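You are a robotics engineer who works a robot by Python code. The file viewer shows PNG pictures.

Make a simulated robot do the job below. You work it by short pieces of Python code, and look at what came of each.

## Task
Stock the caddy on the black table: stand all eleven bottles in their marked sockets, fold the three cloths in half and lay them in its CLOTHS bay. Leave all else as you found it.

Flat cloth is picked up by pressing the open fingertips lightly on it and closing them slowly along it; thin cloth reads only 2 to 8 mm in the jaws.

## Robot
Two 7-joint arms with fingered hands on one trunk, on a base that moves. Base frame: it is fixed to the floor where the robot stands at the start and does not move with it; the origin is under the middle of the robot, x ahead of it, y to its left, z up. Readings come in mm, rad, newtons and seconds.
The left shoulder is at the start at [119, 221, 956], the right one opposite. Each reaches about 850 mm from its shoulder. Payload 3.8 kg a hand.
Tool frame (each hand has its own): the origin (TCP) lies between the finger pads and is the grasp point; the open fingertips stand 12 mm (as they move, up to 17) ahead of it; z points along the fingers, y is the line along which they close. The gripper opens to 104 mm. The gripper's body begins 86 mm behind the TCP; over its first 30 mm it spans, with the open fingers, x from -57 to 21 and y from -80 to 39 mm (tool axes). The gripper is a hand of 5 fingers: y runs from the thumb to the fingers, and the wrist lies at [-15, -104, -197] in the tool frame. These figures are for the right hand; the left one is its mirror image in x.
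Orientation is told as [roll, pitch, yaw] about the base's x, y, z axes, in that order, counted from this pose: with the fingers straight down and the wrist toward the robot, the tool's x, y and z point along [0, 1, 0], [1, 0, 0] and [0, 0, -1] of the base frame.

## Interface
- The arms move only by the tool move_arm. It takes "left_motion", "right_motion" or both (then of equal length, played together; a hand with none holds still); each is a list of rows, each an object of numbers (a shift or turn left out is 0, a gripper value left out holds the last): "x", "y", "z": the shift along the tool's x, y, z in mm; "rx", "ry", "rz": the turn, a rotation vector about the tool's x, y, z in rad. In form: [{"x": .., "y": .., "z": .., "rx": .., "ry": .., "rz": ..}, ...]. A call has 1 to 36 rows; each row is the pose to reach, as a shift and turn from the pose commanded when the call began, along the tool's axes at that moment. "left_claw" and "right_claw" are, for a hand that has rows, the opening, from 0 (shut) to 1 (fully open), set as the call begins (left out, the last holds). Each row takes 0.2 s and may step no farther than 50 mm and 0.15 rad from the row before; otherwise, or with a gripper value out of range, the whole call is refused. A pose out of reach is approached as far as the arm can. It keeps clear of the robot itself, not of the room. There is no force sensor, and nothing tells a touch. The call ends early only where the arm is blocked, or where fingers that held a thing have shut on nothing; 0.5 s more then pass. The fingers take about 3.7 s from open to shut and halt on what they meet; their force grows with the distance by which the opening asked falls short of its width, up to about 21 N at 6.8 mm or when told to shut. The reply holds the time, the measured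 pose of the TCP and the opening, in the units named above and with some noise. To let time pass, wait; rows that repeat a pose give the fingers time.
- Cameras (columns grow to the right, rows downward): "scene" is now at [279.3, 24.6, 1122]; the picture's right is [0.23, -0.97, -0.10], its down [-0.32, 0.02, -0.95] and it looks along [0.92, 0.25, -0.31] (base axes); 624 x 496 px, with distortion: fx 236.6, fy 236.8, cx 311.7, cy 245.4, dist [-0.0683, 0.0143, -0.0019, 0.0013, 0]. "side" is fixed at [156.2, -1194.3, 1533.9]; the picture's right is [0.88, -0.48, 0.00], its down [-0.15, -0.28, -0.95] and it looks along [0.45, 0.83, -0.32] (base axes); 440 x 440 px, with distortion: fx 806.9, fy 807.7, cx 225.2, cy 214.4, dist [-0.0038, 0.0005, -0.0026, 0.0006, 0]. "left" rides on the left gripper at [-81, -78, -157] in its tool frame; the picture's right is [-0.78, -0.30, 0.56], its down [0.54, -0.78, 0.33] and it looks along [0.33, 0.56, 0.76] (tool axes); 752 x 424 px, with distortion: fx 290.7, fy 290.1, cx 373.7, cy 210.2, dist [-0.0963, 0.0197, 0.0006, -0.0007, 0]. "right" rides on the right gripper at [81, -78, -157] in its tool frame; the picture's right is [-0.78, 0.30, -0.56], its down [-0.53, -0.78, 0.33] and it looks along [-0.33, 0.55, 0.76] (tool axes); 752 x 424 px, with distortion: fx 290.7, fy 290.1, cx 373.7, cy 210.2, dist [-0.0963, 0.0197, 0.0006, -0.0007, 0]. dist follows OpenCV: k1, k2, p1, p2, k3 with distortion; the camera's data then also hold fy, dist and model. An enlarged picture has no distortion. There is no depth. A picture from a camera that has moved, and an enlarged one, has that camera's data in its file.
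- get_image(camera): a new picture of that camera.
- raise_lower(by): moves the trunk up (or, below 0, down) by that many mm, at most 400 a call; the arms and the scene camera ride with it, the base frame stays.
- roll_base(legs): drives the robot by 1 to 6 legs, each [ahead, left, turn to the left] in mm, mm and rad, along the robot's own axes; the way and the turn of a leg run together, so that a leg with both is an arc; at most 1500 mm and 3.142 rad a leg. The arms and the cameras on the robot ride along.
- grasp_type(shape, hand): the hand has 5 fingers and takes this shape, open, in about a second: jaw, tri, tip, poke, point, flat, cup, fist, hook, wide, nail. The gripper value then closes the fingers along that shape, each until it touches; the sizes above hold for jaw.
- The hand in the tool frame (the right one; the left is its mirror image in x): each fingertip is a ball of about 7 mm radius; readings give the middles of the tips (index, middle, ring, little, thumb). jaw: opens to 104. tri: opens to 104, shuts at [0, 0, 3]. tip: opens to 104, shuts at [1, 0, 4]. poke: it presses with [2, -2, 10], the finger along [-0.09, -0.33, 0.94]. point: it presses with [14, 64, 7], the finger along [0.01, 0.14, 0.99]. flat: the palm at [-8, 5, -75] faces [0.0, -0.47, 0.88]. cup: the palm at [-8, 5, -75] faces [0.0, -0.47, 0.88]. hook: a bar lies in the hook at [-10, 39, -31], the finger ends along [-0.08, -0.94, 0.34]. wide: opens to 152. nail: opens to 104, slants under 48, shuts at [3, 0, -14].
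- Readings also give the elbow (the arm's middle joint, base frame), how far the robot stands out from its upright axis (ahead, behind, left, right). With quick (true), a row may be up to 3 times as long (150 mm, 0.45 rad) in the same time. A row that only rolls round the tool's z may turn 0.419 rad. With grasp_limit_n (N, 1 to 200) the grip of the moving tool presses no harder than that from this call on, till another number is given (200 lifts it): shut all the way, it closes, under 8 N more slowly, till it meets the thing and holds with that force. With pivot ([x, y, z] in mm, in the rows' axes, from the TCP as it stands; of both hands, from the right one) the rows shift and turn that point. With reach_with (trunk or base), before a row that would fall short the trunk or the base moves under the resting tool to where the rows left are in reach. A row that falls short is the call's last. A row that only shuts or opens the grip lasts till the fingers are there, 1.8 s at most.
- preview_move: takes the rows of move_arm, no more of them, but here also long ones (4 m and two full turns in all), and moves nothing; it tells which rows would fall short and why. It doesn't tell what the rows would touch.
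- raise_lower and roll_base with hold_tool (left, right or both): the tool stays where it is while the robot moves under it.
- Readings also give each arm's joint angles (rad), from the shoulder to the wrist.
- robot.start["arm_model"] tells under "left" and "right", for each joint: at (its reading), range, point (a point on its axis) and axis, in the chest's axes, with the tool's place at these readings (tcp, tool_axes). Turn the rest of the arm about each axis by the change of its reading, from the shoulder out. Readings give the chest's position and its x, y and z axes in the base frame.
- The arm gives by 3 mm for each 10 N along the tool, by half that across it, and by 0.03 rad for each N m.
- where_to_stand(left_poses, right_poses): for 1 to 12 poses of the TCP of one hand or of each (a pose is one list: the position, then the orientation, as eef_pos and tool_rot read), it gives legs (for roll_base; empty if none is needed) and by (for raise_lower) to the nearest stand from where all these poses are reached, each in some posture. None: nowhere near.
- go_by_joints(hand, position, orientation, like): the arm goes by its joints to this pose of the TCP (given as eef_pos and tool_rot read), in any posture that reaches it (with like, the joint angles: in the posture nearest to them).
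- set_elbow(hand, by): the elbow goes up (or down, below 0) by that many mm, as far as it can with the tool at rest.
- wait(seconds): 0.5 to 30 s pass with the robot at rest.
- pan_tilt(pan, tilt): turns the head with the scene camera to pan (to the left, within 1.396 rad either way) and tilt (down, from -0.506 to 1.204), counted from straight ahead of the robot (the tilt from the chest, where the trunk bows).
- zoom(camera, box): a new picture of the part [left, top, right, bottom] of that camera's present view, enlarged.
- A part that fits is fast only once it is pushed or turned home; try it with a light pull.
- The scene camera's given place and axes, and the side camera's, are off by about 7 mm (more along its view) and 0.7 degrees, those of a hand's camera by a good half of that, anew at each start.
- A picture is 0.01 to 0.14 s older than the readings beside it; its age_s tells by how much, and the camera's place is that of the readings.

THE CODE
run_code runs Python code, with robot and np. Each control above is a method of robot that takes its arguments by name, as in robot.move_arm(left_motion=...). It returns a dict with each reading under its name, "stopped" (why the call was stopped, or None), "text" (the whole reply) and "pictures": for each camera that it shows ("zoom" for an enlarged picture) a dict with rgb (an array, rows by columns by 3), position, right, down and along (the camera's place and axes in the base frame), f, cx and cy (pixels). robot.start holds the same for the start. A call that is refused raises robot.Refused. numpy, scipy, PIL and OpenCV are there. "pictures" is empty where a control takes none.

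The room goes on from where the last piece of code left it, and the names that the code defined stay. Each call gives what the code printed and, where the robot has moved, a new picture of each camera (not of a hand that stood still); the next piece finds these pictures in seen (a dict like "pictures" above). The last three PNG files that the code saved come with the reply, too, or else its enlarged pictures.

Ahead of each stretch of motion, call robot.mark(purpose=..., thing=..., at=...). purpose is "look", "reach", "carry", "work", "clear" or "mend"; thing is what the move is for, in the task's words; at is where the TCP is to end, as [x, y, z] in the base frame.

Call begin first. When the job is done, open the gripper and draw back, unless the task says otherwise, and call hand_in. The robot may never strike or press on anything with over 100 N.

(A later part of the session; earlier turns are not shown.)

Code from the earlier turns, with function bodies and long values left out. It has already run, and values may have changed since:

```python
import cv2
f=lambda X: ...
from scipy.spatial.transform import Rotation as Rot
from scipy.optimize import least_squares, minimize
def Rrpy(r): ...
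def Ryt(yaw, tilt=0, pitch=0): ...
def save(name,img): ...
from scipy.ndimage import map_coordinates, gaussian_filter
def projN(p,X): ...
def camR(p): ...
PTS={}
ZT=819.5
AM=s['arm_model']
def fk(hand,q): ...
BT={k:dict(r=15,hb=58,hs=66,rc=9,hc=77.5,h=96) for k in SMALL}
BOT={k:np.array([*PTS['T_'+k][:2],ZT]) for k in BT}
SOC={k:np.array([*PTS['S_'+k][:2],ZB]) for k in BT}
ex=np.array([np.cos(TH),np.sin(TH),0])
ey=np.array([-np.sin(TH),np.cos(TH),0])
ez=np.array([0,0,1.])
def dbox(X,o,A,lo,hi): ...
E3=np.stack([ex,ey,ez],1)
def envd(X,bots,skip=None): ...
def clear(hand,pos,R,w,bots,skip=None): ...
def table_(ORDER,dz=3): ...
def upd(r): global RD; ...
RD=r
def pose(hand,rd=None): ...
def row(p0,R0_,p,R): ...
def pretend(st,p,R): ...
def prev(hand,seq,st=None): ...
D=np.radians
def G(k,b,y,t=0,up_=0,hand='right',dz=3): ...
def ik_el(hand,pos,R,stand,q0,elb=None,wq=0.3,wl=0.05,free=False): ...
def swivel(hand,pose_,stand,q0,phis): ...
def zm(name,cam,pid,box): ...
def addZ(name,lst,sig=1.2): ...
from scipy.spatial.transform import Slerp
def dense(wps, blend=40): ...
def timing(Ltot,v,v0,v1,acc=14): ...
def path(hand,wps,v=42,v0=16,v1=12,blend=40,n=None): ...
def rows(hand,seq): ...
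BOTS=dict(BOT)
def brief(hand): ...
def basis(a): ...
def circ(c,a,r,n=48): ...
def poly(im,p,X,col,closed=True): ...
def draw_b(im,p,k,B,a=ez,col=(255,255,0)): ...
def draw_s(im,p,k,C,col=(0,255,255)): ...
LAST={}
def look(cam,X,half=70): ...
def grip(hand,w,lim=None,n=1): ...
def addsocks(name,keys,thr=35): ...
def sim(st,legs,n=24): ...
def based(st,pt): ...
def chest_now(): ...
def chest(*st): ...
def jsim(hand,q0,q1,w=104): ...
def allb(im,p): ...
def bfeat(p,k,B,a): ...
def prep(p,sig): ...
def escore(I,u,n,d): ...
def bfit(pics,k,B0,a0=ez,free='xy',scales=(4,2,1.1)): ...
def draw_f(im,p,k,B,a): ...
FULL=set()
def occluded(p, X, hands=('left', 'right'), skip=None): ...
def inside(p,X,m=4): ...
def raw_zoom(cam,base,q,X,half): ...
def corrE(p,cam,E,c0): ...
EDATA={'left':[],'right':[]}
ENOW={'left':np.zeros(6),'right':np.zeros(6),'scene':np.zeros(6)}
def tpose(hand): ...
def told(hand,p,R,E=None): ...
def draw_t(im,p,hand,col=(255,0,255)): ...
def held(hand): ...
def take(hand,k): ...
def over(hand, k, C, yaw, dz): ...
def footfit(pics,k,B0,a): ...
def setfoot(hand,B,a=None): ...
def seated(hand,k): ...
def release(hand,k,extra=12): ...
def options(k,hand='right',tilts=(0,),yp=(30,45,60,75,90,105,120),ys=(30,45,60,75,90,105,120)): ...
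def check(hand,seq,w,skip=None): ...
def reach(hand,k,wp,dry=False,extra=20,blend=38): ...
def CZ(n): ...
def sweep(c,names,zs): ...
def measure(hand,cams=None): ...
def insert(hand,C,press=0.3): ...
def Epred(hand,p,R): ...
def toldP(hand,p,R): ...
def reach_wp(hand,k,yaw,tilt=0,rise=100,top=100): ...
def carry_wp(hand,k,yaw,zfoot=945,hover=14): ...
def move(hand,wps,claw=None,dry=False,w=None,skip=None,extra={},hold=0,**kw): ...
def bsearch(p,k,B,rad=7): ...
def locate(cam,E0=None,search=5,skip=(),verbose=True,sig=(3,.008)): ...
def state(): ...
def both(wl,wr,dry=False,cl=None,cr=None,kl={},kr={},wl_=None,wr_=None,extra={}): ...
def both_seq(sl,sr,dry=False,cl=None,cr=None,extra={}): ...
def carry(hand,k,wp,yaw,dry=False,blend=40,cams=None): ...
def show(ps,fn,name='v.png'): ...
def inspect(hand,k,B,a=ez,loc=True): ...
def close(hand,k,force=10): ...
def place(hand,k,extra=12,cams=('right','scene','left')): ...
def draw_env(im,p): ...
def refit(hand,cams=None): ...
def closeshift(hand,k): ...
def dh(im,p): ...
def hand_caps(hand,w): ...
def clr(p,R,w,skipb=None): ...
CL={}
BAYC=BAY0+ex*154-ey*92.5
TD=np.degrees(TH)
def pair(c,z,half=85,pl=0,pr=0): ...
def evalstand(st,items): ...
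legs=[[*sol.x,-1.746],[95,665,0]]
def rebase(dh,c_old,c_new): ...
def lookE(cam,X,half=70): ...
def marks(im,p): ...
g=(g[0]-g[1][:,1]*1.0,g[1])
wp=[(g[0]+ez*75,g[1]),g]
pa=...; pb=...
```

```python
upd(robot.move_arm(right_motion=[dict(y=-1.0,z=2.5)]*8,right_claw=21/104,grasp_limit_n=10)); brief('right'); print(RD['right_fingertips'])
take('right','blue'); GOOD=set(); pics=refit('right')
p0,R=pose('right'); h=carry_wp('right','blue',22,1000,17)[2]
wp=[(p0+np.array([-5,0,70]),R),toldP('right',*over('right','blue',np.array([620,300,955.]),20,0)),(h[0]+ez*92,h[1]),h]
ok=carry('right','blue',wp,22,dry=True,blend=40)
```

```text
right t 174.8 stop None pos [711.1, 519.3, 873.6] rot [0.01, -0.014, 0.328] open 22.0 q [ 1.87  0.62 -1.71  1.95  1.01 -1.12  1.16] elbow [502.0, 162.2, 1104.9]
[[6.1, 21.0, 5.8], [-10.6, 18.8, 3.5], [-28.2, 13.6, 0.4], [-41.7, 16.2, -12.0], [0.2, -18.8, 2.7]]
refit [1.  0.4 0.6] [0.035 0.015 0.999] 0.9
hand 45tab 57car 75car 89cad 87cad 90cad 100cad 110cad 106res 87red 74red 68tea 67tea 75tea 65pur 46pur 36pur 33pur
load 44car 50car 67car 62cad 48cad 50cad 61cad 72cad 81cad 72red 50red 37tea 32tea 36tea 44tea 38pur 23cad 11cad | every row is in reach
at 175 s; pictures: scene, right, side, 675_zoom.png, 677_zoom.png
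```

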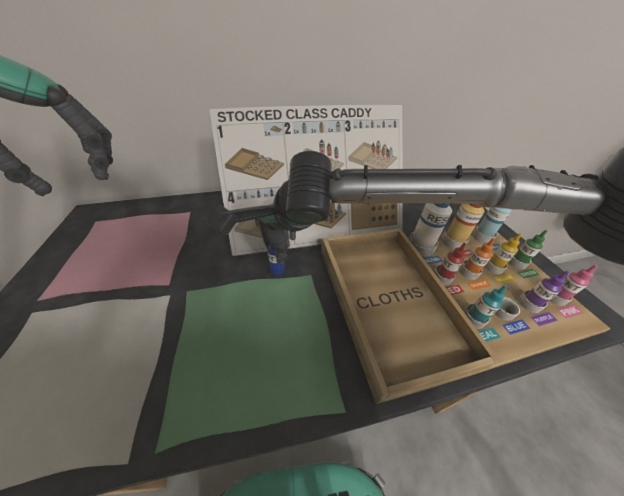

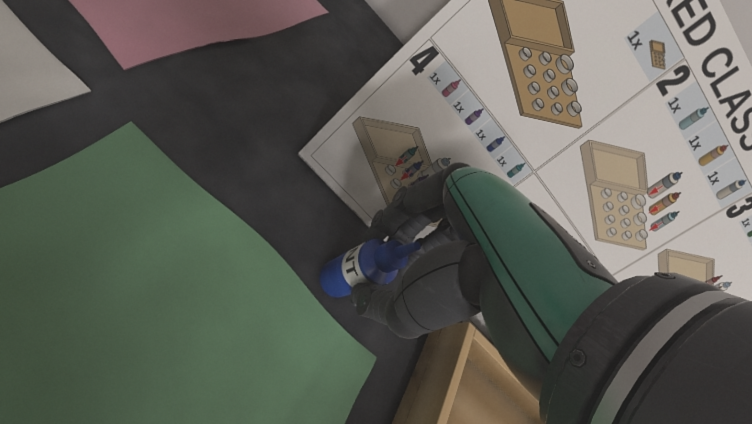

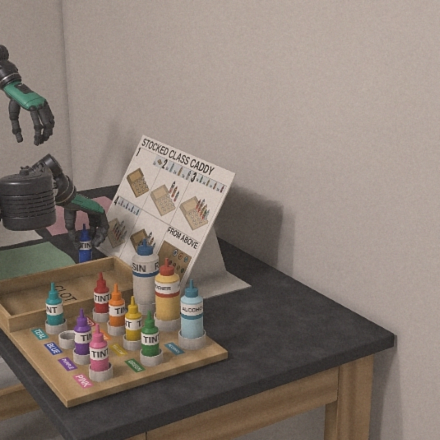

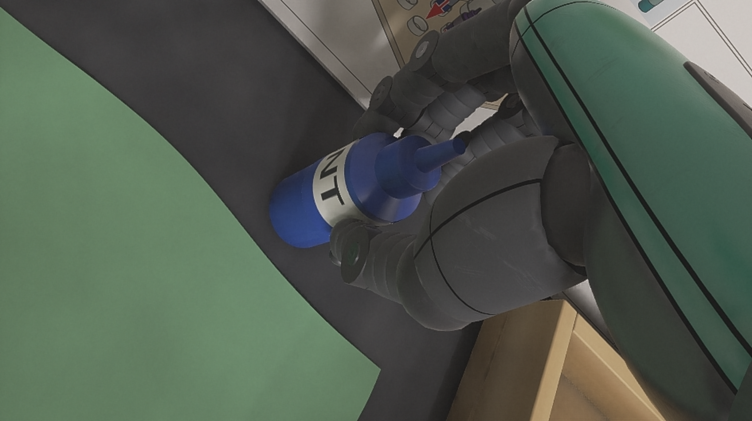

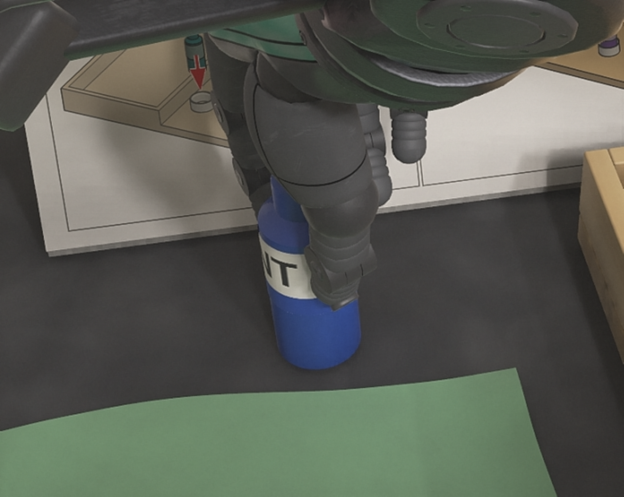

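```python
PLACED={'green':[-0.2,1.2,2.],'orange':[0.2,0.7,2.],'pink':[-0.3,0.8,1.8],'purple':[0.5,1.5,1.7],'red':[-0.1,0.1,1.9],'teal':[-0.2,0.4,1.7],'yellow':[1.7,0.6,1.8],'resin':[1,2.3,1.6]}
for k,v in PLACED.items(): BOTS[k]=SOC[k]+np.array(v)
GOOD=set(PLACED)
pics=carry('right','blue',wp,22,blend=40,cams=['right','scene','side'])
```

```text
right t 178.9 stop None pos [540.4, 111.8, 925.3] rot [0.01, -0.052, 0.386] open 22.9 q [ 2.1   2.14 -1.66  2.25  1.76 -1.14 -0.3 ] elbow [120.9, 51.0, 1039.0]
miss [-1.5  0.7 -0.8]
right E [-6.8 -4.3 -5.4] [-0.011 -0.002  0.001] sd [0.5 0.8 0.9] teal:1.5 red:0.7 pink:0.4 resin:0.5 [('purple', np.float64(0.67))]
pred [-3.9  2.5 31.6] [-0.011 -0.     1.   ] | full [-5.2  2.9 33.4] [ 0.002 -0.011  1.   ] 0.93 | foot [-4.8  2.6 32.6] 1.03
in hand [-1.1  1.3 49.9]
at 179 s; pictures: scene, right, side, v.png
```

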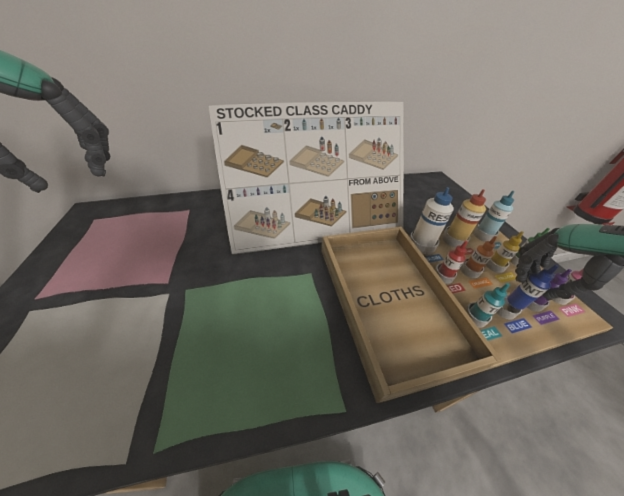

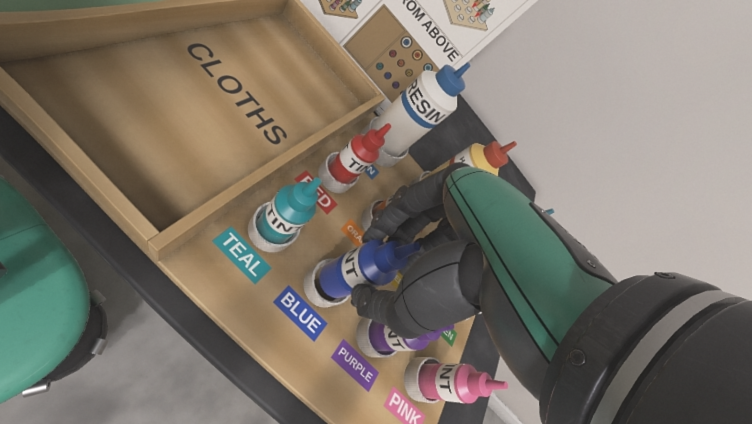

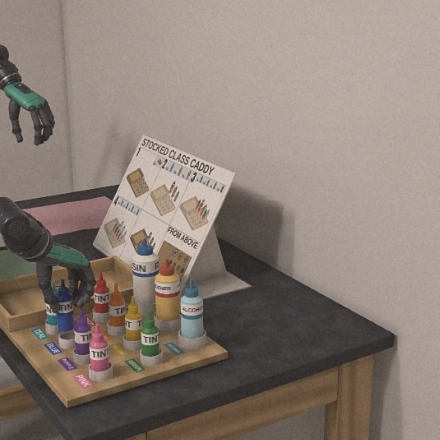

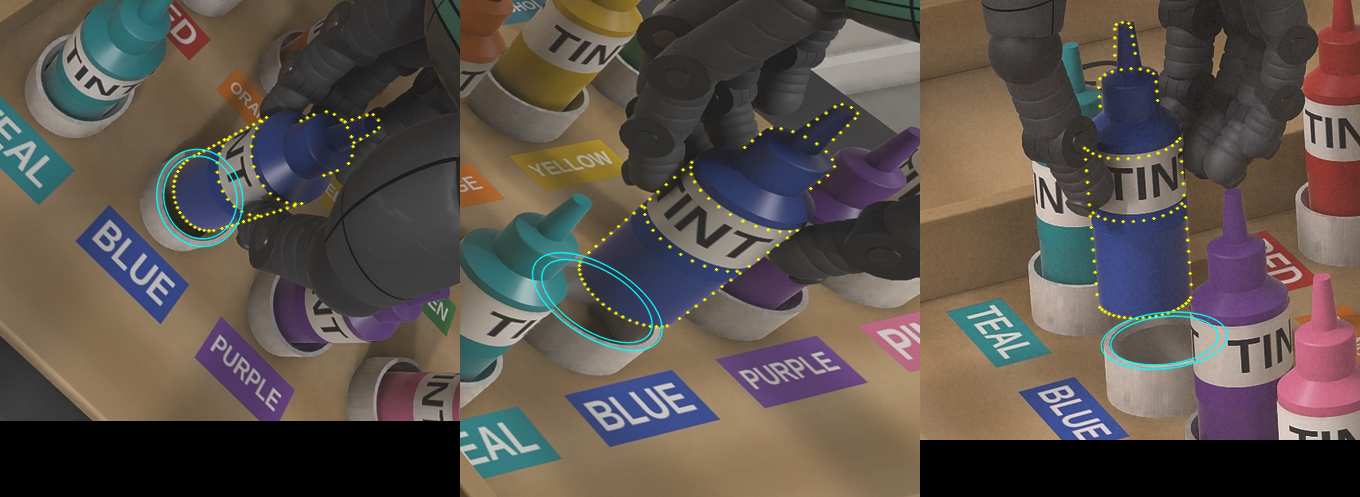

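```python
setfoot('right',SOC['blue']+np.array([-5.0,2.7,32.0]),np.array([-0.002,-0.007,1.]))
print(clear('right',*over('right','blue',SOC['blue'],None,0),42,BOTS))
ok=place('right','blue',11,cams=('right','scene','side'))
```

```text
(13.6, 'caddy')
right t 180.4 stop None pos [545.1, 109.9, 893.8] rot [0.005, -0.049, 0.386] open 22.3 q [ 2.06  2.15 -1.74  2.25  1.71 -1.05 -0.34] elbow [119.0, 51.9, 1041.9]
miss [-0.4  0.4  0.5]
slid -0.6 0.83 foot [-0.3  0.5 -0.1]
right t 181.9 stop None pos [545.6, 109.8, 893.4] rot [0.005, -0.049, 0.384] open 39.4 q [ 2.06  2.14 -1.74  2.24  1.71 -1.05 -0.34] elbow [119.9, 52.1, 1042.2]
[[6.9, 27.6, 5.0], [-11.9, 28.1, 4.8], [-28.4, 28.0, -0.1], [-42.5, 30.4, -12.1], [-1.1, -29.6, 3.4]]
at 182 s; pictures: scene, right, side, v.png
```

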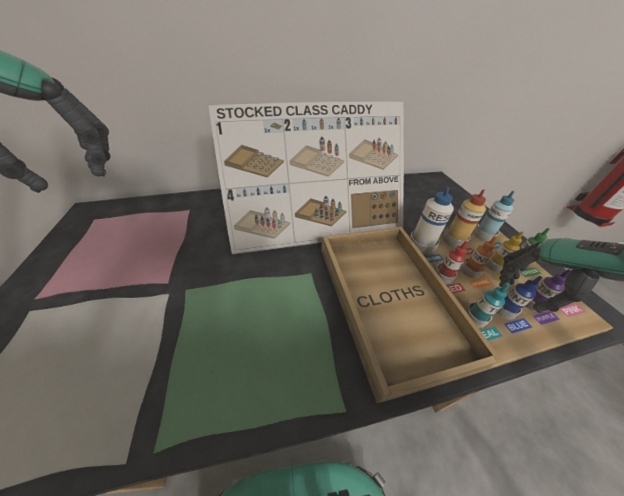

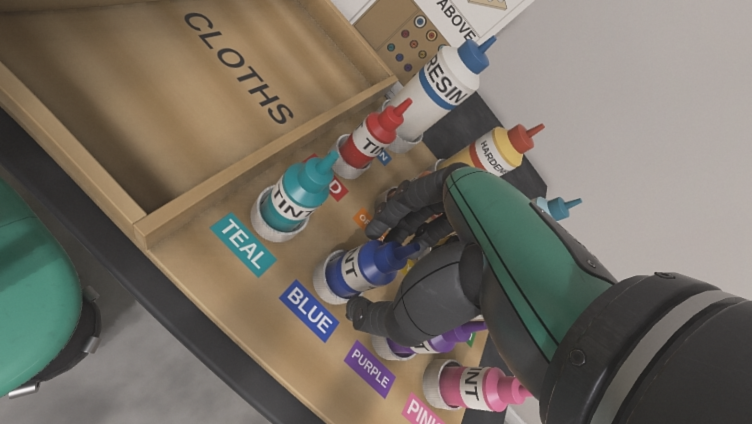

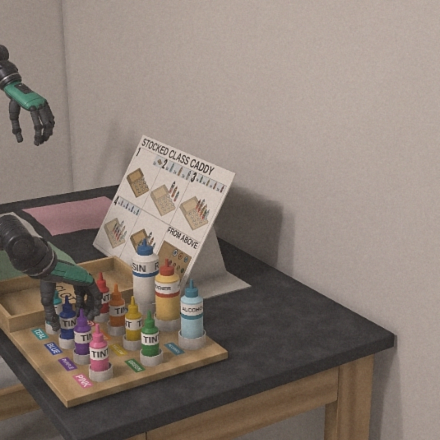

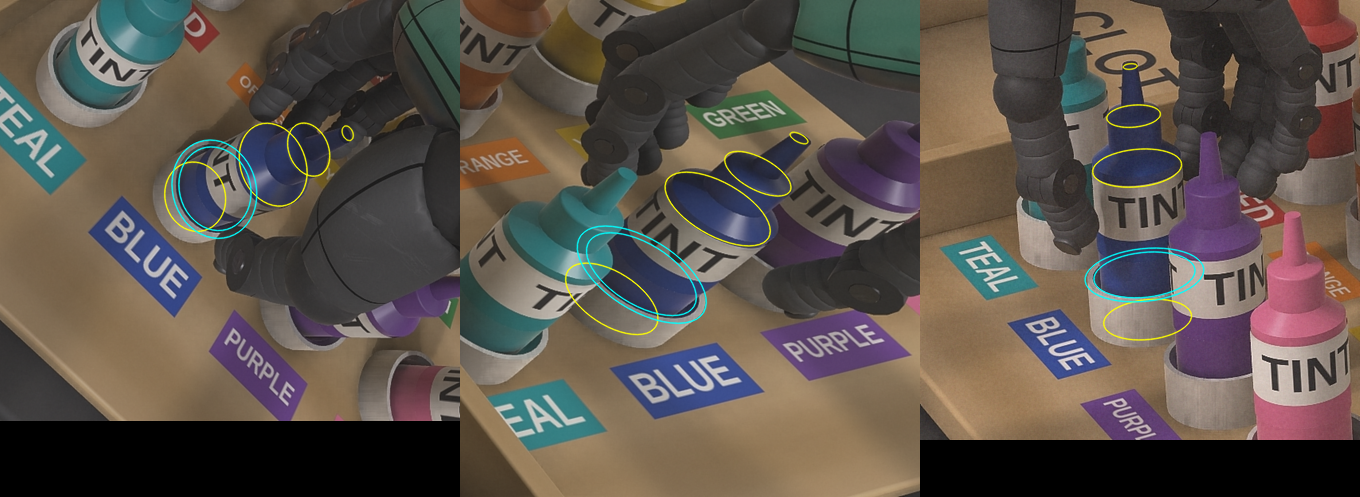

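```python
def ortho(p,c,hx,hy,z,sc=2.0):
    # top view in table axes: up = +ex, left = +ey
    a=np.arange(hx,-hx,-1/sc); b=np.arange(hy,-hy,-1/sc); A_,B_=np.meshgrid(a,b,indexing='ij')
    X=np.array([c[0],c[1],z])+A_.reshape(-1,1)*ex+B_.reshape(-1,1)*ey; u=projN(p,X).astype(np.float32)
    u[(X-p['position'])@p['along']<1]=-1
    return cv2.remap(np.ascontiguousarray(p['rgb']),u[:,0].reshape(A_.shape),u[:,1].reshape(A_.shape),cv2.INTER_LINEAR)
def grid(im,hx,hy,sc,step=50):
    for a in np.arange(-(hx//step)*step,hx+1,step):
        y=int((hx-a)*sc); cv2.line(im,(0,y),(12,y),(255,255,0),1); cv2.putText(im,str(int(a)),(14,y+4),0,.4,(255,255,0))
    for b in np.arange(-(hy//step)*step,hy+1,step):
        x=int((hy-b)*sc); cv2.line(im,(x,0),(x,12),(255,255,0),1); cv2.putText(im,str(int(b)),(x-10,24),0,.4,(255,255,0))
    return im
def zoomE(cam,box):
    z=robot.zoom(camera=cam,box=box)['pictures']['zoom']; return corrE(z,cam,ENOW[cam],pose(cam)[0] if cam in('left','right') else np.array([750,50,850.]))
ENOW['scene']=np.zeros(6)
pc=zoomE('scene',[0,190,385,496]); pbay=zoomE('scene',[305,215,530,410])
im=ortho(pc,(690,710),310,320,820.5,1.5); save('v.png',grid(im.copy(),310,320,1.5))
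save('w.png',np.hstack([grid(ortho(pbay,BAYC,180,130,866.5,2),180,130,2),grid(ortho(pbay,BAYC,180,130,837,2),180,130,2)]))
g=im.astype(float); lum=g.sum(2)
from scipy.ndimage import label, binary_opening
for n in CL:
    c=CL[n].mean(0)-np.array([690,710,0]); i,j=int((310-c@ex)*1.5),int((320-c@ey)*1.5); ref=g[i-10:i+10,j-10:j+10].mean((0,1))
    m=binary_opening((np.linalg.norm(g/(lum[...,None]+1)-ref/ref.sum(),axis=2)<0.035)&(lum>0.62*ref.sum()),iterations=2); lb,_=label(m); m=lb==lb[i,j]
    I,J=np.nonzero(m); cc=np.array([690,710,820.5])+(310-I.mean()/1.5)*ex+(320-J.mean()/1.5)*ey
    print(n,np.round(cc,1),'area',round(m.sum()/2.25),'corner mean',np.round(CL[n].mean(0),1))
```

```text
green [566.3 562.7 820.5] area 63144 corner mean [560.5 563.2 820.5]
white [561.7 825.6 820.5] area 52584 corner mean [543.2 842.6 820.5]
pink [827.3 860.9 820.5] area 63495 corner mean [821.9 861.9 820.5]
at 182 s; pictures: v.png, w.png
```

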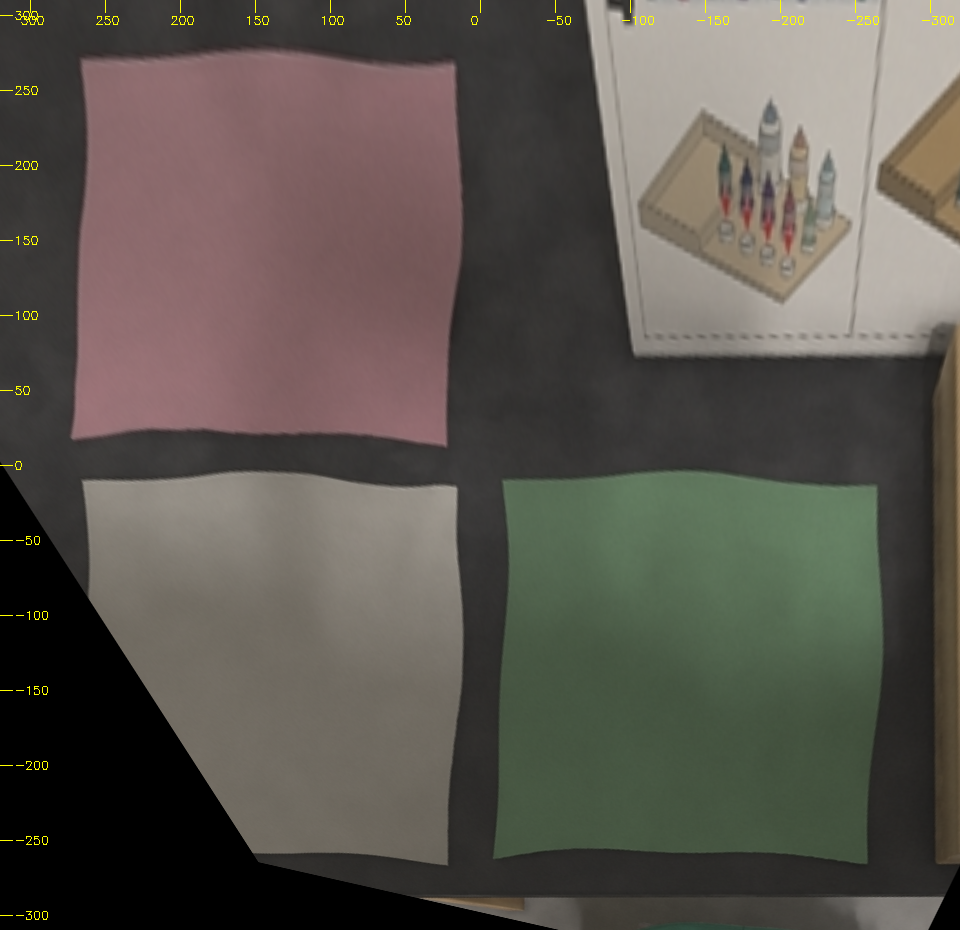

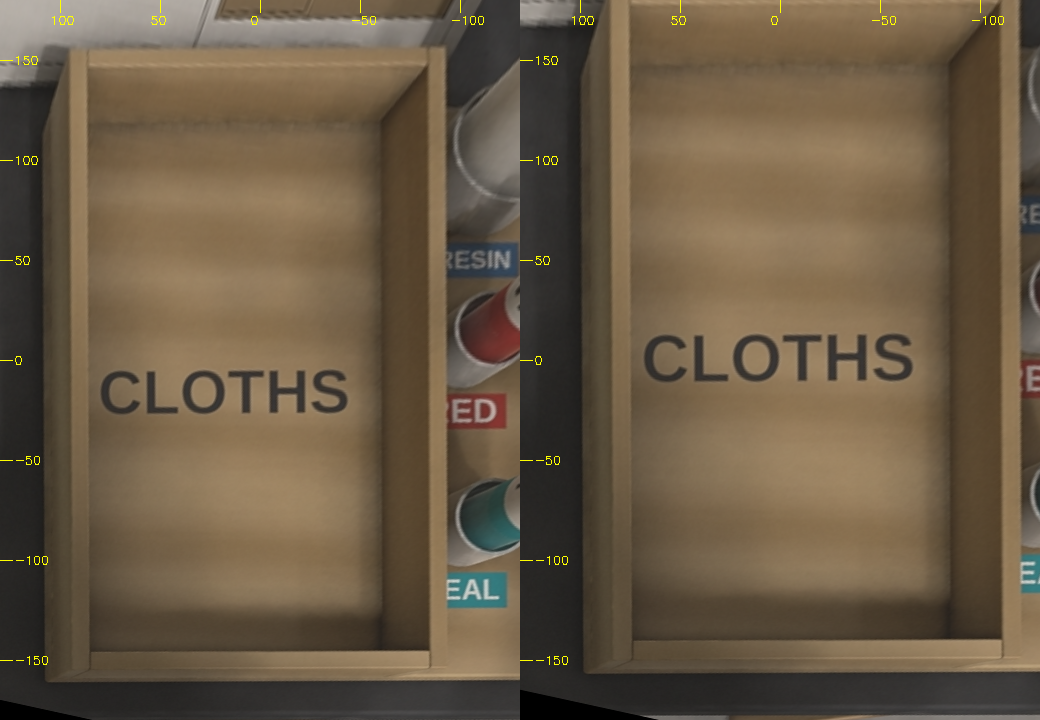

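```python
from scipy.ndimage import gaussian_filter1d
c3=CZ('s3_cl'); O0=np.array([690,710,820.5]); im3=ortho(c3,O0,310,320,820.5,1.5); g=im3.astype(float); lum=gaussian_filter(g.sum(2),1)
OUT={}; CC={}
for n in CL:
    c=CL[n].mean(0)-O0; i,j=int((310-c@ex)*1.5),int((320-c@ey)*1.5); ref=lum[i-60:i+60,j-60:j+60].mean(); bg=np.median(lum[400:440,500:560])
    sub=np.zeros(lum.shape,bool); sub[max(0,i-210):i+205,max(0,j-208):j+208]=True
    m=binary_opening((lum>(0.45*ref+0.55*bg))&sub,iterations=3); lb,_=label(m); m=(lb==lb[i,j]).astype(np.uint8)
    ct=max(cv2.findContours(m,cv2.RETR_EXTERNAL,cv2.CHAIN_APPROX_NONE)[0],key=len)[:,0].astype(float); ct=gaussian_filter1d(ct,2,axis=0,mode='wrap')
    OUT[n]=(O0+np.outer(310-ct[:,1]/1.5,ex)+np.outer(320-ct[:,0]/1.5,ey))[::12]
    I,J=np.nonzero(m); CC[n]=O0+(310-I.mean()/1.5)*ex+(320-J.mean()/1.5)*ey; print(n,np.round(CC[n],1),round(m.sum()/2.25))
_envd=envd
def envd(X,bots,skip=None):
    Dd=_envd(X,bots,skip); Bc=np.array([BAYC[0],BAYC[1],0])
    w=[dbox(X,Bc,E3,lo,hi) for lo,hi in [([-154,85,ZT],[155,94,867]),([-154,-94,ZT],[155,-85,867]),([-154,-94,ZT],[-146,94,867]),([147,-94,ZT],[155,94,867]),([-154,-94,ZT],[155,94,837]),([-154,-376,ZT],[155,-94,858])]]
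    Dd['caddy']=np.min(w,0); return Dd
HALF=84
def pair(c,z,half=HALF,pl=0,pr=0,tl=0,tr=0):
    c=np.array([c[0],c[1],z]); return (c+ex*half,Ryt(D(TD-90),D(tl),D(pl))),(c-ex*half,Ryt(D(TD+90),D(tr),D(pr)))
for eyy in (-35,-42):
    for z in (852,860):
        L_,R_=pair(BAYC+ey*eyy,z); print(eyy,z,[clear('left',*L_,w,BOTS) for w in (4,30)],[clear('right',*R_,w,BOTS) for w in (4,30)])
L_,R_=pair(CC['green'],858); p0,R=pose('right')
wl=[(toldP('left',*L_)[0]+ez*70,L_[1]),toldP('left',*L_)]
wr=[(p0+ez*95,R),(np.array([540,330,985.]),Ryt(D(55))),(toldP('right',*R_)[0]+ez*55,toldP('right',*R_)[1]),toldP('right',*R_)]
ok=both(wl,wr,dry=True,cl=48/104,cr=48/104,kl=dict(blend=40,v=25),kr=dict(blend=[30,60,35]))
```

```text
green [565.7 562.2 820.5] 62074
white [547.  841.7 820.5] 62749
pink [828.3 859.7 820.5] 63056
-35 852 [(3.5, 'caddy'), (3.5, 'caddy')] [(3.5, 'caddy'), (3.5, 'caddy')]
-35 860 [(11.5, 'caddy'), (10.6, 'caddy')] [(11.5, 'caddy'), (11.5, 'caddy')]
-42 852 [(3.5, 'caddy'), (1.1, 'caddy')] [(3.5, 'caddy'), (3.5, 'caddy')]
-42 860 [(11.5, 'caddy'), (5.1, 'caddy')] [(11.5, 'caddy'), (9.4, 'caddy')]
L hand 191car 181car 171car 161car 154car 145car 139car 134car 130car 127car 116tab 102tab 87tab 70tab 51tab 35tab 26tab
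R hand 5blu 12blu 22blu 39blu 40tea 39tea 56tea 86tea 94cad 84cad 72cad 68cad 76cad 84tab 60tab 36tab 24tab
between [559, 538, 514, 466, 406, 347, 290, 235, 187, 141, 96, 69, 70, 55, 49, 55, 58]
every row is in reach
at 182 s; pictures: scene, side
```

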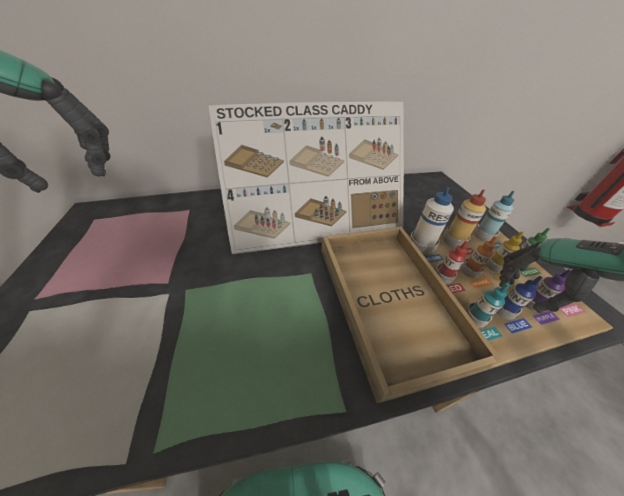

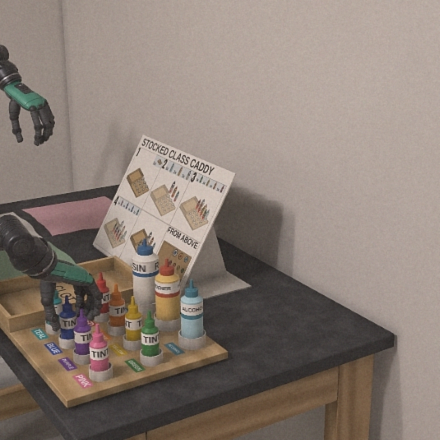

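```python
print({k:v for k,v in robot.preview_move(right_motion=[dict(z=-20.)]).items() if k!='pictures'})
def armsim(hand,seq,q0,W=None):
    c,Rc=chest_now(); q=np.array(q0,float); out=[]; W=np.ones(7) if W is None else np.array(W); lo,hi=np.array(AM[hand]['range']).T
    for p,R in seq:
        pl=Rc.T@(p-c); Rl=Rc.T@R; qp=q.copy()
        def res(x):
            a,b,_=fk(hand,x); return np.concatenate([a-pl,200*Rot.from_matrix(b@Rl.T).as_rotvec(),0.5*W*(x-qp)])
        q=least_squares(res,np.clip(q,lo+.031,hi-.031),bounds=(lo+.03,hi-.03)).x; pts=[Rc@x+c for x in fk(hand,q)[2]]; out.append((q.copy(),pts))
    return out
def armclear(out):
    r=[]
    for q,pts in out:
        X=np.vstack([pts[3][None],np.linspace(pts[3],pts[5],8)[1:],np.linspace(pts[1],pts[3],6)[:-1]]); rad=np.r_[82,[42]*7,[60]*5]
        Dd={k:(v-rad).min() for k,v in envd(X,BOTS).items()}; k=min(Dd,key=Dd.get); r.append('%d%s'%(Dd[k],k[:3]))
    return ' '.join(r)
pa_=np.array([711.1,519.3,873.6]),Rrpy([0.01,-0.014,0.328]); pb_=pose('right')
test=[(pa_[0]+(pb_[0]-pa_[0])*t+ez*130*min(1,4*t,4*(1-t)),pa_[1] if t<.5 else pb_[1]) for t in np.linspace(0,1,25)]
o=armsim('right',test,[1.87,0.62,-1.71,1.95,1.01,-1.12,1.16]); print(np.round(o[-1][0],2),f(o[-1][1][3]),'real',RD['right_joint angles'],RD['right_elbow'])
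sr=path('right',wr,blend=[30,60,35]); o=armsim('right',sr,RD['right_joint angles']); print([f(x[1][3]).tolist() for x in o[::3]],f(o[-1][1][3]),np.round(o[-1][0],2)); print(armclear(o))
sl=path('left',wl,blend=40); o=armsim('left',sl,RD['left_joint angles']); print(f(o[-1][1][3]),np.round(o[-1][0],2)); print(armclear(o))
```

```text
{'stopped': None, 'text': 'every row is in reach\nright fingertips at the last pose, as now bent (base frame): [[569.0, 125.0, 911.0], [575.0, 110.0, 911.0], [581.0, 94.0, 915.0], [588.0, 81.0, 927.0], [519.0, 97.0, 909.0]]', 'every row is in reach': '', 'right fingertips at the last pose, as now bent (base frame)': [[569.0, 125.0, 911.0], [575.0, 110.0, 911.0], [581.0, 94.0, 915.0], [588.0, 81.0, 927.0], [519.0, 97.0, 909.0]]}
[ 2.05  2.14 -1.73  2.25  1.72 -1.04 -0.33] [ 119.   51. 1044.] real [2.059, 2.145, -1.738, 2.244, 1.714, -1.047, -0.335] [119.9, 52.1, 1042.2]
[[122.0, 50.0, 1043.0], [152.0, 36.0, 1050.0], [212.0, 20.0, 1072.0], [309.0, 23.0, 1103.0], [427.0, 78.0, 1115.0], [482.0, 130.0, 1095.0]] [ 483.  130. 1090.] [ 1.84  0.75 -1.7   2.36  1.55 -0.82 -0.06]
141tab 142tab 145tab 148tab 153tab 160tab 170tab 181tab 192tab 191tea 178pur 154pur 132blu 114blu 100blu 90blu 85blu
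[458. 905. 932.] [ 1.05  0.63 -0.78  1.91  1.41 -1.43 -0.51]
124tab 115tab 101tab 88tab 75tab 64tab 50tab 39tab 34tab 30tab
at 182 s; pictures: scene, side
```

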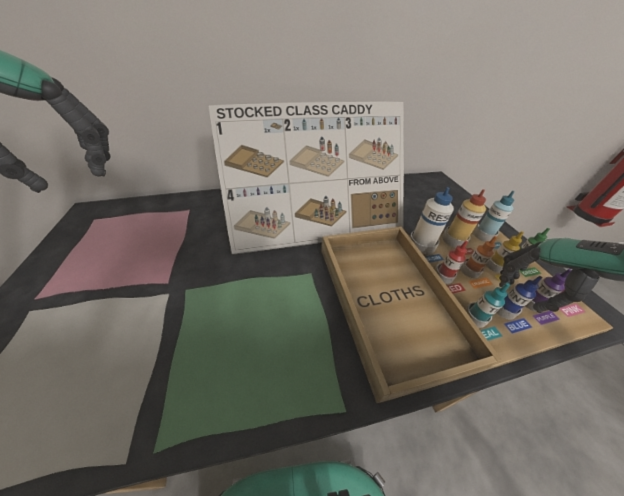

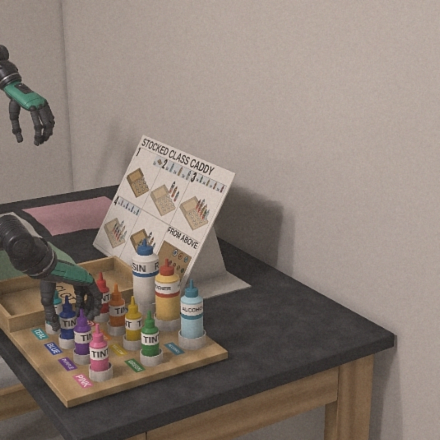

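```python
def lerp_seq(wps,n=6):
    out=[]
    for (p,R),(p2,R2) in zip(wps[:-1],wps[1:]):
        sl_=Slerp([0,1],Rot.from_matrix([R,R2])); out+=[(p+(p2-p)*t,sl_(t).as_matrix()) for t in np.arange(1,n+1)/n]
    return out
qL0,e,el=ik_el('left',*pose('left'),(),np.array(RD['left_joint angles']),np.array(RD['left_elbow'])+np.array([0,0,110.]),0.05,0.02); print(np.round(qL0,2),e,el)
cyc=[pair(CC['green'],900),pair(CC['green'],830),pair(CC['green'],980),pair(BAYC+ey*70,960),pair(BAYC-ey*38,856),pair(BAYC-ey*38,960),pair(CC['white'],900),pair(CC['white'],830),pair(CC['white'],980),pair(BAYC+ey*70,960),pair(BAYC-ey*38,860)]
for h,i,q0,start in (('left',0,qL0,[pose('left')]),('right',1,RD['right_joint angles'],[pose('right')]+wr[:2])):
    seq=lerp_seq(start+[c[i] for c in cyc],4); o=armsim(h,seq,q0); o2=o[3::4]
    for (q,pts),(p,R) in zip(o2,seq[3::4]):
        c_,Rc=chest_now(); err=np.linalg.norm(Rc@fk(h,q)[0]+c_-p); print(h,f(p),np.round(q,2),f(pts[3]),round(err),armclear([(q,pts)]))
```

```text
[ 1.87  1.19 -1.1   1.87  1.91 -1.44 -0.19] 0.041477420024279746 [ 392.77  1012.223 1107.273]
left [650. 568. 900.] [ 1.6   0.82 -1.31  1.91  1.77 -1.14 -0.47] [ 478.  944. 1048.] 0 146tab
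left [650. 568. 830.] [ 1.48  0.83 -1.38  1.89  1.68 -1.03 -0.53] [ 472.  944. 1023.] 0 121tab
left [650. 568. 980.] [ 1.73  0.79 -1.23  1.86  1.87 -1.28 -0.42] [ 487.  936. 1079.] 0 177tab
left [683. 382. 960.] [ 1.79  0.2  -1.35  1.39  1.72 -1.17 -0.32] [ 550.  777. 1089.] 0 187tab
left [690. 274. 856.] [ 1.65 -0.18 -1.46  0.95  1.64 -1.   -0.43] [ 536.  666. 1048.] 0 144cad
left [690. 274. 960.] [ 1.82 -0.21 -1.36  0.92  1.71 -1.16 -0.4 ] [ 536.  660. 1099.] 0 197car
left [631. 847. 900.] [ 1.52  1.46 -1.24  1.81  2.15 -1.38 -1.19] [ 322. 1039. 1076.] 0 174tab
left [631. 847. 830.] [ 1.41  1.45 -1.32  1.79  2.12 -1.23 -1.3 ] [ 324. 1038. 1067.] 0 165tab
left [631. 847. 980.] [ 1.65  1.42 -1.15  1.76  2.19 -1.55 -1.07] [ 334. 1036. 1085.] 0 183tab
left [683. 382. 960.] [ 1.81  0.2  -1.38  1.39  1.75 -1.15 -0.32] [ 550.  778. 1095.] 0 193tab
left [690. 274. 860.] [ 1.68 -0.18 -1.49  0.96  1.68 -0.99 -0.43] [ 537.  667. 1054.] 0 147car
right [546. 110. 988.] [ 2.14  2.05 -1.5   2.19  1.83 -1.3  -0.23] [ 145.   39. 1048.] 0 146tab
right [540. 330. 985.] [ 2.13  1.61 -1.53  2.44  1.93 -1.19 -0.11] [ 264.   17. 1091.] 0 189tab
right [482. 557. 900.] [ 1.87  0.77 -1.59  2.37  1.67 -0.91 -0.06] [ 478.  125. 1101.] 0 96blu
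right [482. 557. 830.] [ 1.75  0.76 -1.73  2.35  1.45 -0.81 -0.06] [ 481.  128. 1069.] 0 67blu
right [482. 557. 980.] [ 1.98  0.75 -1.42  2.31  1.91 -1.04 -0.07] [ 476.  129. 1132.] 0 127blu
right [515. 372. 960.] [ 1.85  1.4  -1.37  2.34  2.18 -1.25 -0.73] [ 323.   26. 1094.] 0 171tea
right [522. 264. 856.] [ 1.67  1.66 -1.56  2.22  2.12 -1.22 -1.23] [ 249.   17. 1083.] 0 76tea
right [522. 264. 960.] [ 1.83  1.64 -1.37  2.19  2.28 -1.45 -1.06] [ 255.   17. 1089.] 0 174tea
right [463. 836. 900.] [ 1.89 -0.25 -1.6   1.56  1.55 -0.89  0.2 ] [ 527.  407. 1110.] 0 161cad
right [463. 836. 830.] [ 1.79 -0.27 -1.73  1.54  1.45 -0.77  0.22] [ 527.  411. 1080.] 0 131cad
right [463. 836. 980.] [ 1.99 -0.25 -1.44  1.51  1.66 -1.02  0.16] [ 522.  408. 1142.] 0 192cad
right [515. 372. 960.] [ 1.74  1.4  -1.26  2.34  2.17 -1.27 -0.72] [ 325.   26. 1088.] 0 169tea
right [522. 264. 860.] [ 1.57  1.67 -1.44  2.22  2.14 -1.22 -1.23] [ 249.   17. 1086.] 0 80tea
at 182 s; pictures: none, as the robot has not moved
```

```python
robot.mark(purpose='reach',thing='green cloth',at=pair(CC['green'],831)[1][0].tolist())
upd(robot.set_elbow(hand='left',by=70)); brief('left')
def armcheck(sl,sr):
    for h,sq in(('left',sl),('right',sr)):
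        o=armsim(h,sq,RD[h+'_joint angles']); a=armclear(o).split(); print(h,'arm',min(a,key=lambda t:int(t[:-3])),'end elbow',f(o[-1][1][3]),np.round(o[-1][0],2))
KL=dict(blend=40,v=25); KR=dict(blend=[30,60,35]); n=len(path('right',wr,**KR)); sl=path('left',wl,n=n,**KL); sr=path('right',wr,n=n,**KR); armcheck(sl,sr)
if both_seq(sl,sr,dry=True,cl=48/104,cr=48/104):
    both_seq(sl,sr,cl=48/104,cr=48/104)
```

```text
left t 183.2 stop None pos [665.3, 743.0, 1074.4] rot [-0.002, 0.0, -0.976] open 40.3 q [ 1.8   1.18 -1.04  1.87  1.89 -1.46 -0.19] elbow [395.0, 1010.9, 1103.0]
left arm 123tab end elbow [ 471.  944. 1025.] [ 1.47  0.82 -1.29  1.91  1.68 -1.1  -0.5 ]
right arm 91blu end elbow [ 483.  131. 1096.] [ 1.85  0.74 -1.73  2.35  1.55 -0.8  -0.07]
L hand 191car 181car 171car 161car 153car 145car 139car 134car 130car 127car 115tab 102tab 87tab 70tab 51tab 35tab 26tab
R hand 5blu 12blu 22blu 39blu 40tea 39tea 56tea 86tea 94cad 84cad 72cad 68cad 76cad 84tab 60tab 36tab 24tab
between [559, 538, 514, 466, 406, 347, 290, 235, 186, 140, 95, 69, 70, 54, 49, 55, 58]
every row is in reach
left t 187.1 stop None pos [648.7, 567.5, 858.4] rot [0.0, 0.002, -1.51] open 46.5 q [ 1.48  0.82 -1.3   1.91  1.68 -1.1  -0.5 ] elbow [472.0, 944.1, 1026.0]
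miss [ 0.7  0.5 -0.1]
right t 187.1 stop None pos [481.7, 562.2, 859.9] rot [-0.011, -0.014, 1.646] open 47.1 q [ 1.92  0.74 -1.8   2.36  1.58 -0.75 -0.06] elbow [482.1, 131.8, 1111.0]
miss [-1.8 -0.7 -1.3]
at 187 s; pictures: scene, right, left, side
```

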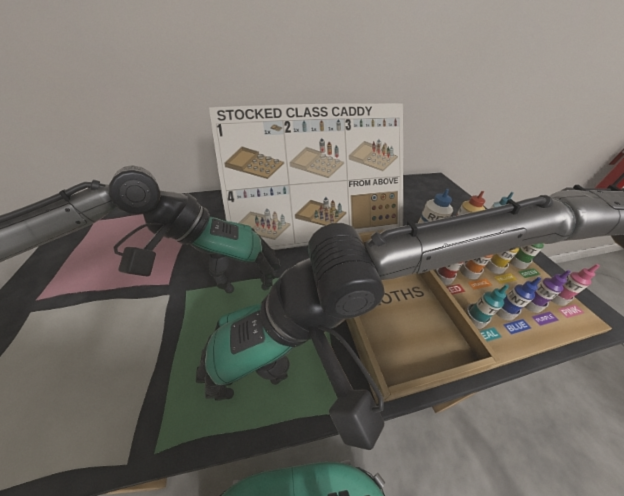

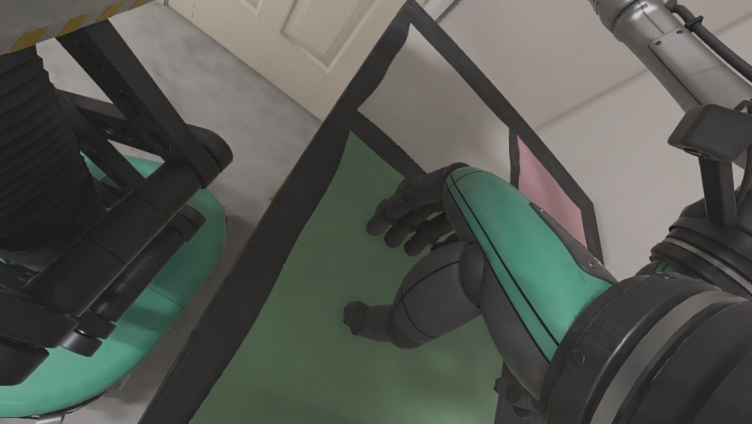

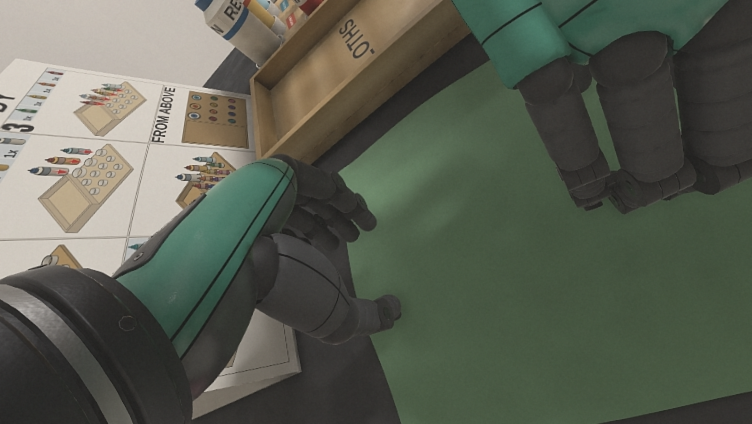

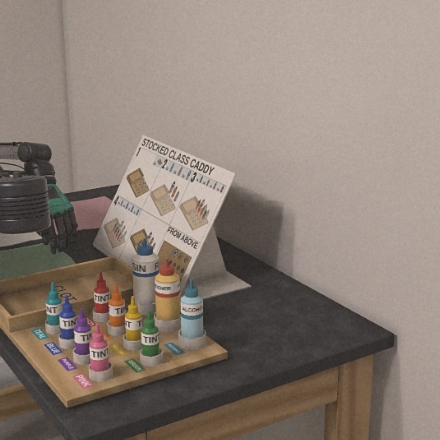

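```python
FLAT={'green','white','pink'}
def locate_cloth(hand,name='v.png',sig=(3,.006)):
    base=robot.get_image(camera=hand)['pictures'][hand]; c0=pose(hand)[0]; E0=ENOW[hand].copy(); q=corrE(base,hand,E0,c0)
    X=np.vstack([OUT[n] for n in FLAT]); T=np.vstack([np.roll(OUT[n],-1,0)-np.roll(OUT[n],1,0) for n in FLAT]); T/=np.linalg.norm(T,axis=1)[:,None]
    m=inside(q,X,8)&~occluded(q,X); X=X[m];T=T[m]; E=E0.copy(); sg_=np.array([sig[0]]*3+[sig[1]]*3)
    for sg in (4,2,1):
        I=prep(base,sg)
        def c(y):
            qq=corrE(base,hand,E0+y*sg_,c0); u=projN(qq,X); t=projN(qq,X+T)-u; t/=np.linalg.norm(t,axis=1)[:,None]
            return -escore(I,u,np.stack([-t[:,1],t[:,0]],1),sg)+0.006*y@y
        y0=(E-E0)/sg_; r=minimize(c,y0,method='Nelder-Mead',options=dict(xatol=.02,fatol=1e-4,maxfev=900,initial_simplex=np.vstack([y0,y0+np.eye(6)*0.15*sg]))); E=E0+r.x*sg_
    print(hand,'E',np.round(E[:3],1),np.round(E[3:],4),'from',np.round(E0[:3],1),'n',len(X),round(-r.fun,2)); ENOW[hand]=E
    EDATA[hand].append(dict(q=np.array(RD[hand+'_joint angles']),pose=pose(hand),E=E.copy(),cov=np.eye(6)*0.8))
    q=corrE(base,hand,E,c0); q['_pts']=X; return q
def dots(im,p):
    for u in projN(p,p['_pts']): cv2.circle(im,(int(u[0]*16),int(u[1]*16)),16,(255,255,0),-1,cv2.LINE_AA,4)
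qa=locate_cloth('left'); qb=locate_cloth('right')
for q_ in(qa,qb): q_['rgb']=q_['rgb'][:,:680]
show([qa,qb],dots,'v.png')
pc=lookE('scene',CC['green']+ez*20,170); show([pc],lambda im,p:(draw_t(im,p,'left'),draw_t(im,p,'right'),poly(im,p,OUT['green'],(0,255,255))),'w.png')
for h in('left','right'): d=tpose(h)[0]-CC['green']; print(h,np.round(E3.T@d,1),np.round(tpose(h)[1][:,2],3),RD[h+'_fingertips'])
```

```text
left E [ 1.6 -1.1 -2.1] [ 0.014 -0.006  0.003] from [ 1.5  0.5 -0.5] n 44 1.34
right E [ 5.3 -7.  -2.8] [-0.013 -0.01  -0.005] from [-1.6 -5.9 -3.2] n 173 1.71
left [84.7 -1.2 35.8] [ 0.006  0.016 -1.   ] [[-5.6, 30.5, 4.3], [10.6, 30.3, 4.1], [26.1, 31.5, -0.3], [43.6, 34.0, -12.1], [-1.5, -31.9, 3.1]]
right [-79.   -2.   36.6] [ 0.02   0.002 -1.   ] [[6.1, 30.7, 3.5], [-11.2, 30.7, 4.3], [-28.3, 31.4, 0.3], [-42.6, 32.8, -11.7], [0.1, -31.3, 2.4]]
at 187 s; pictures: v.png, w.png
```

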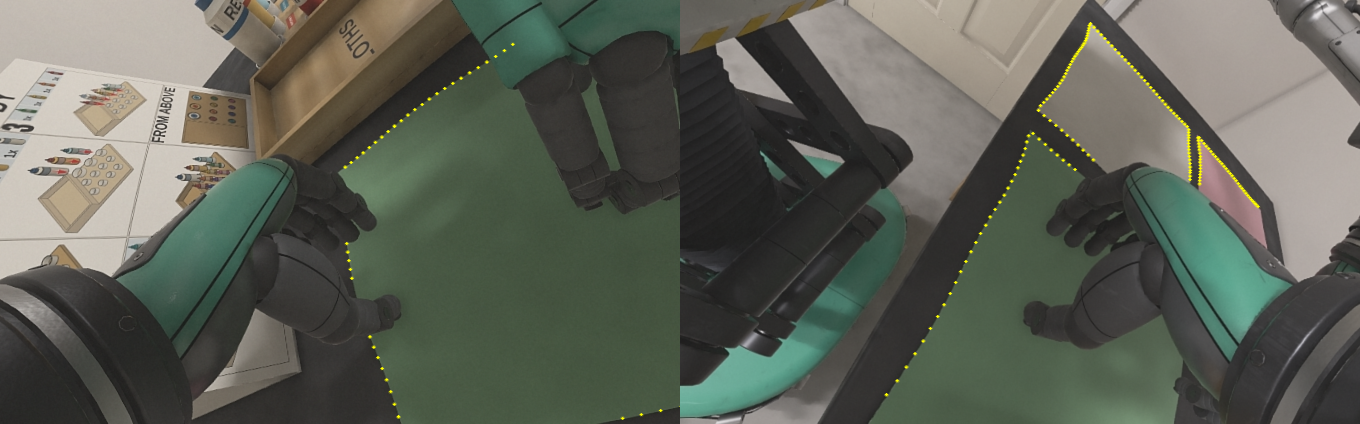

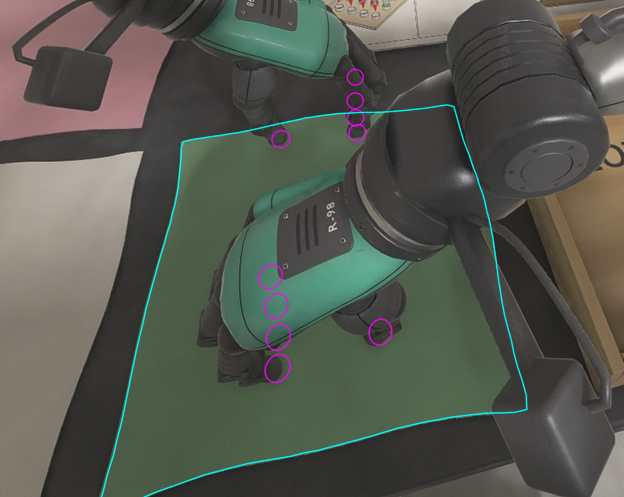

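```python
def line2(Lt,Rt,fr,lead=0.5):
    out=[]
    for h,(p,R) in(('left',Lt),('right',Rt)):
        p0,R0_=pose(h); sq=[]
        for t in fr:
            u=min(1,t/lead); x=p0+(p-p0)*np.array([u,u,t]); sq.append((x,Slerp([0,1],Rot.from_matrix([R0_,R]))(u).as_matrix()))
        out.append(sq)
    return out
L_,R_=pair(CC['green'],831.5,pl=1.0,pr=1.0); Lt,Rt=told('left',*L_),told('right',*R_)
sl,sr=line2(Lt,Rt,[0.4,0.72,0.9,1.0]); Es=dict(ENOW)
both_seq(sl,sr); ENOW.update(Es)
for h in('left','right'): print(RD[h+'_fingertips'])
pics=[lookE(h,tpose(h)[0],60) for h in('left','right')]
for q_ in pics: q_['rgb']=q_['rgb'][:,:690]
show(pics,lambda im,p:0)
```

```text
left t 188.2 stop None pos [647.8, 568.0, 833.6] rot [-0.007, -0.035, -1.51] open 46.5 q [ 1.41  0.84 -1.3   1.9   1.68 -1.04 -0.56] elbow [464.9, 947.0, 1012.9]
miss [-0.1 -0.6 -0. ]
right t 188.2 stop None pos [476.1, 564.6, 835.3] rot [0.012, -0.028, 1.637] open 47.1 q [ 1.86  0.73 -1.84  2.35  1.5  -0.7  -0.04] elbow [484.9, 133.8, 1096.2]
miss [-0.5  0.7  1. ]
[[-5.6, 30.5, 4.3], [10.6, 30.3, 4.1], [26.1, 31.5, -0.3], [43.6, 34.0, -12.1], [-1.5, -31.9, 3.1]]
[[6.1, 30.7, 3.5], [-11.2, 30.7, 4.3], [-28.3, 31.4, 0.3], [-42.6, 32.8, -11.7], [0.1, -31.3, 2.4]]
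at 188 s; pictures: scene, right, left, side, v.png
```

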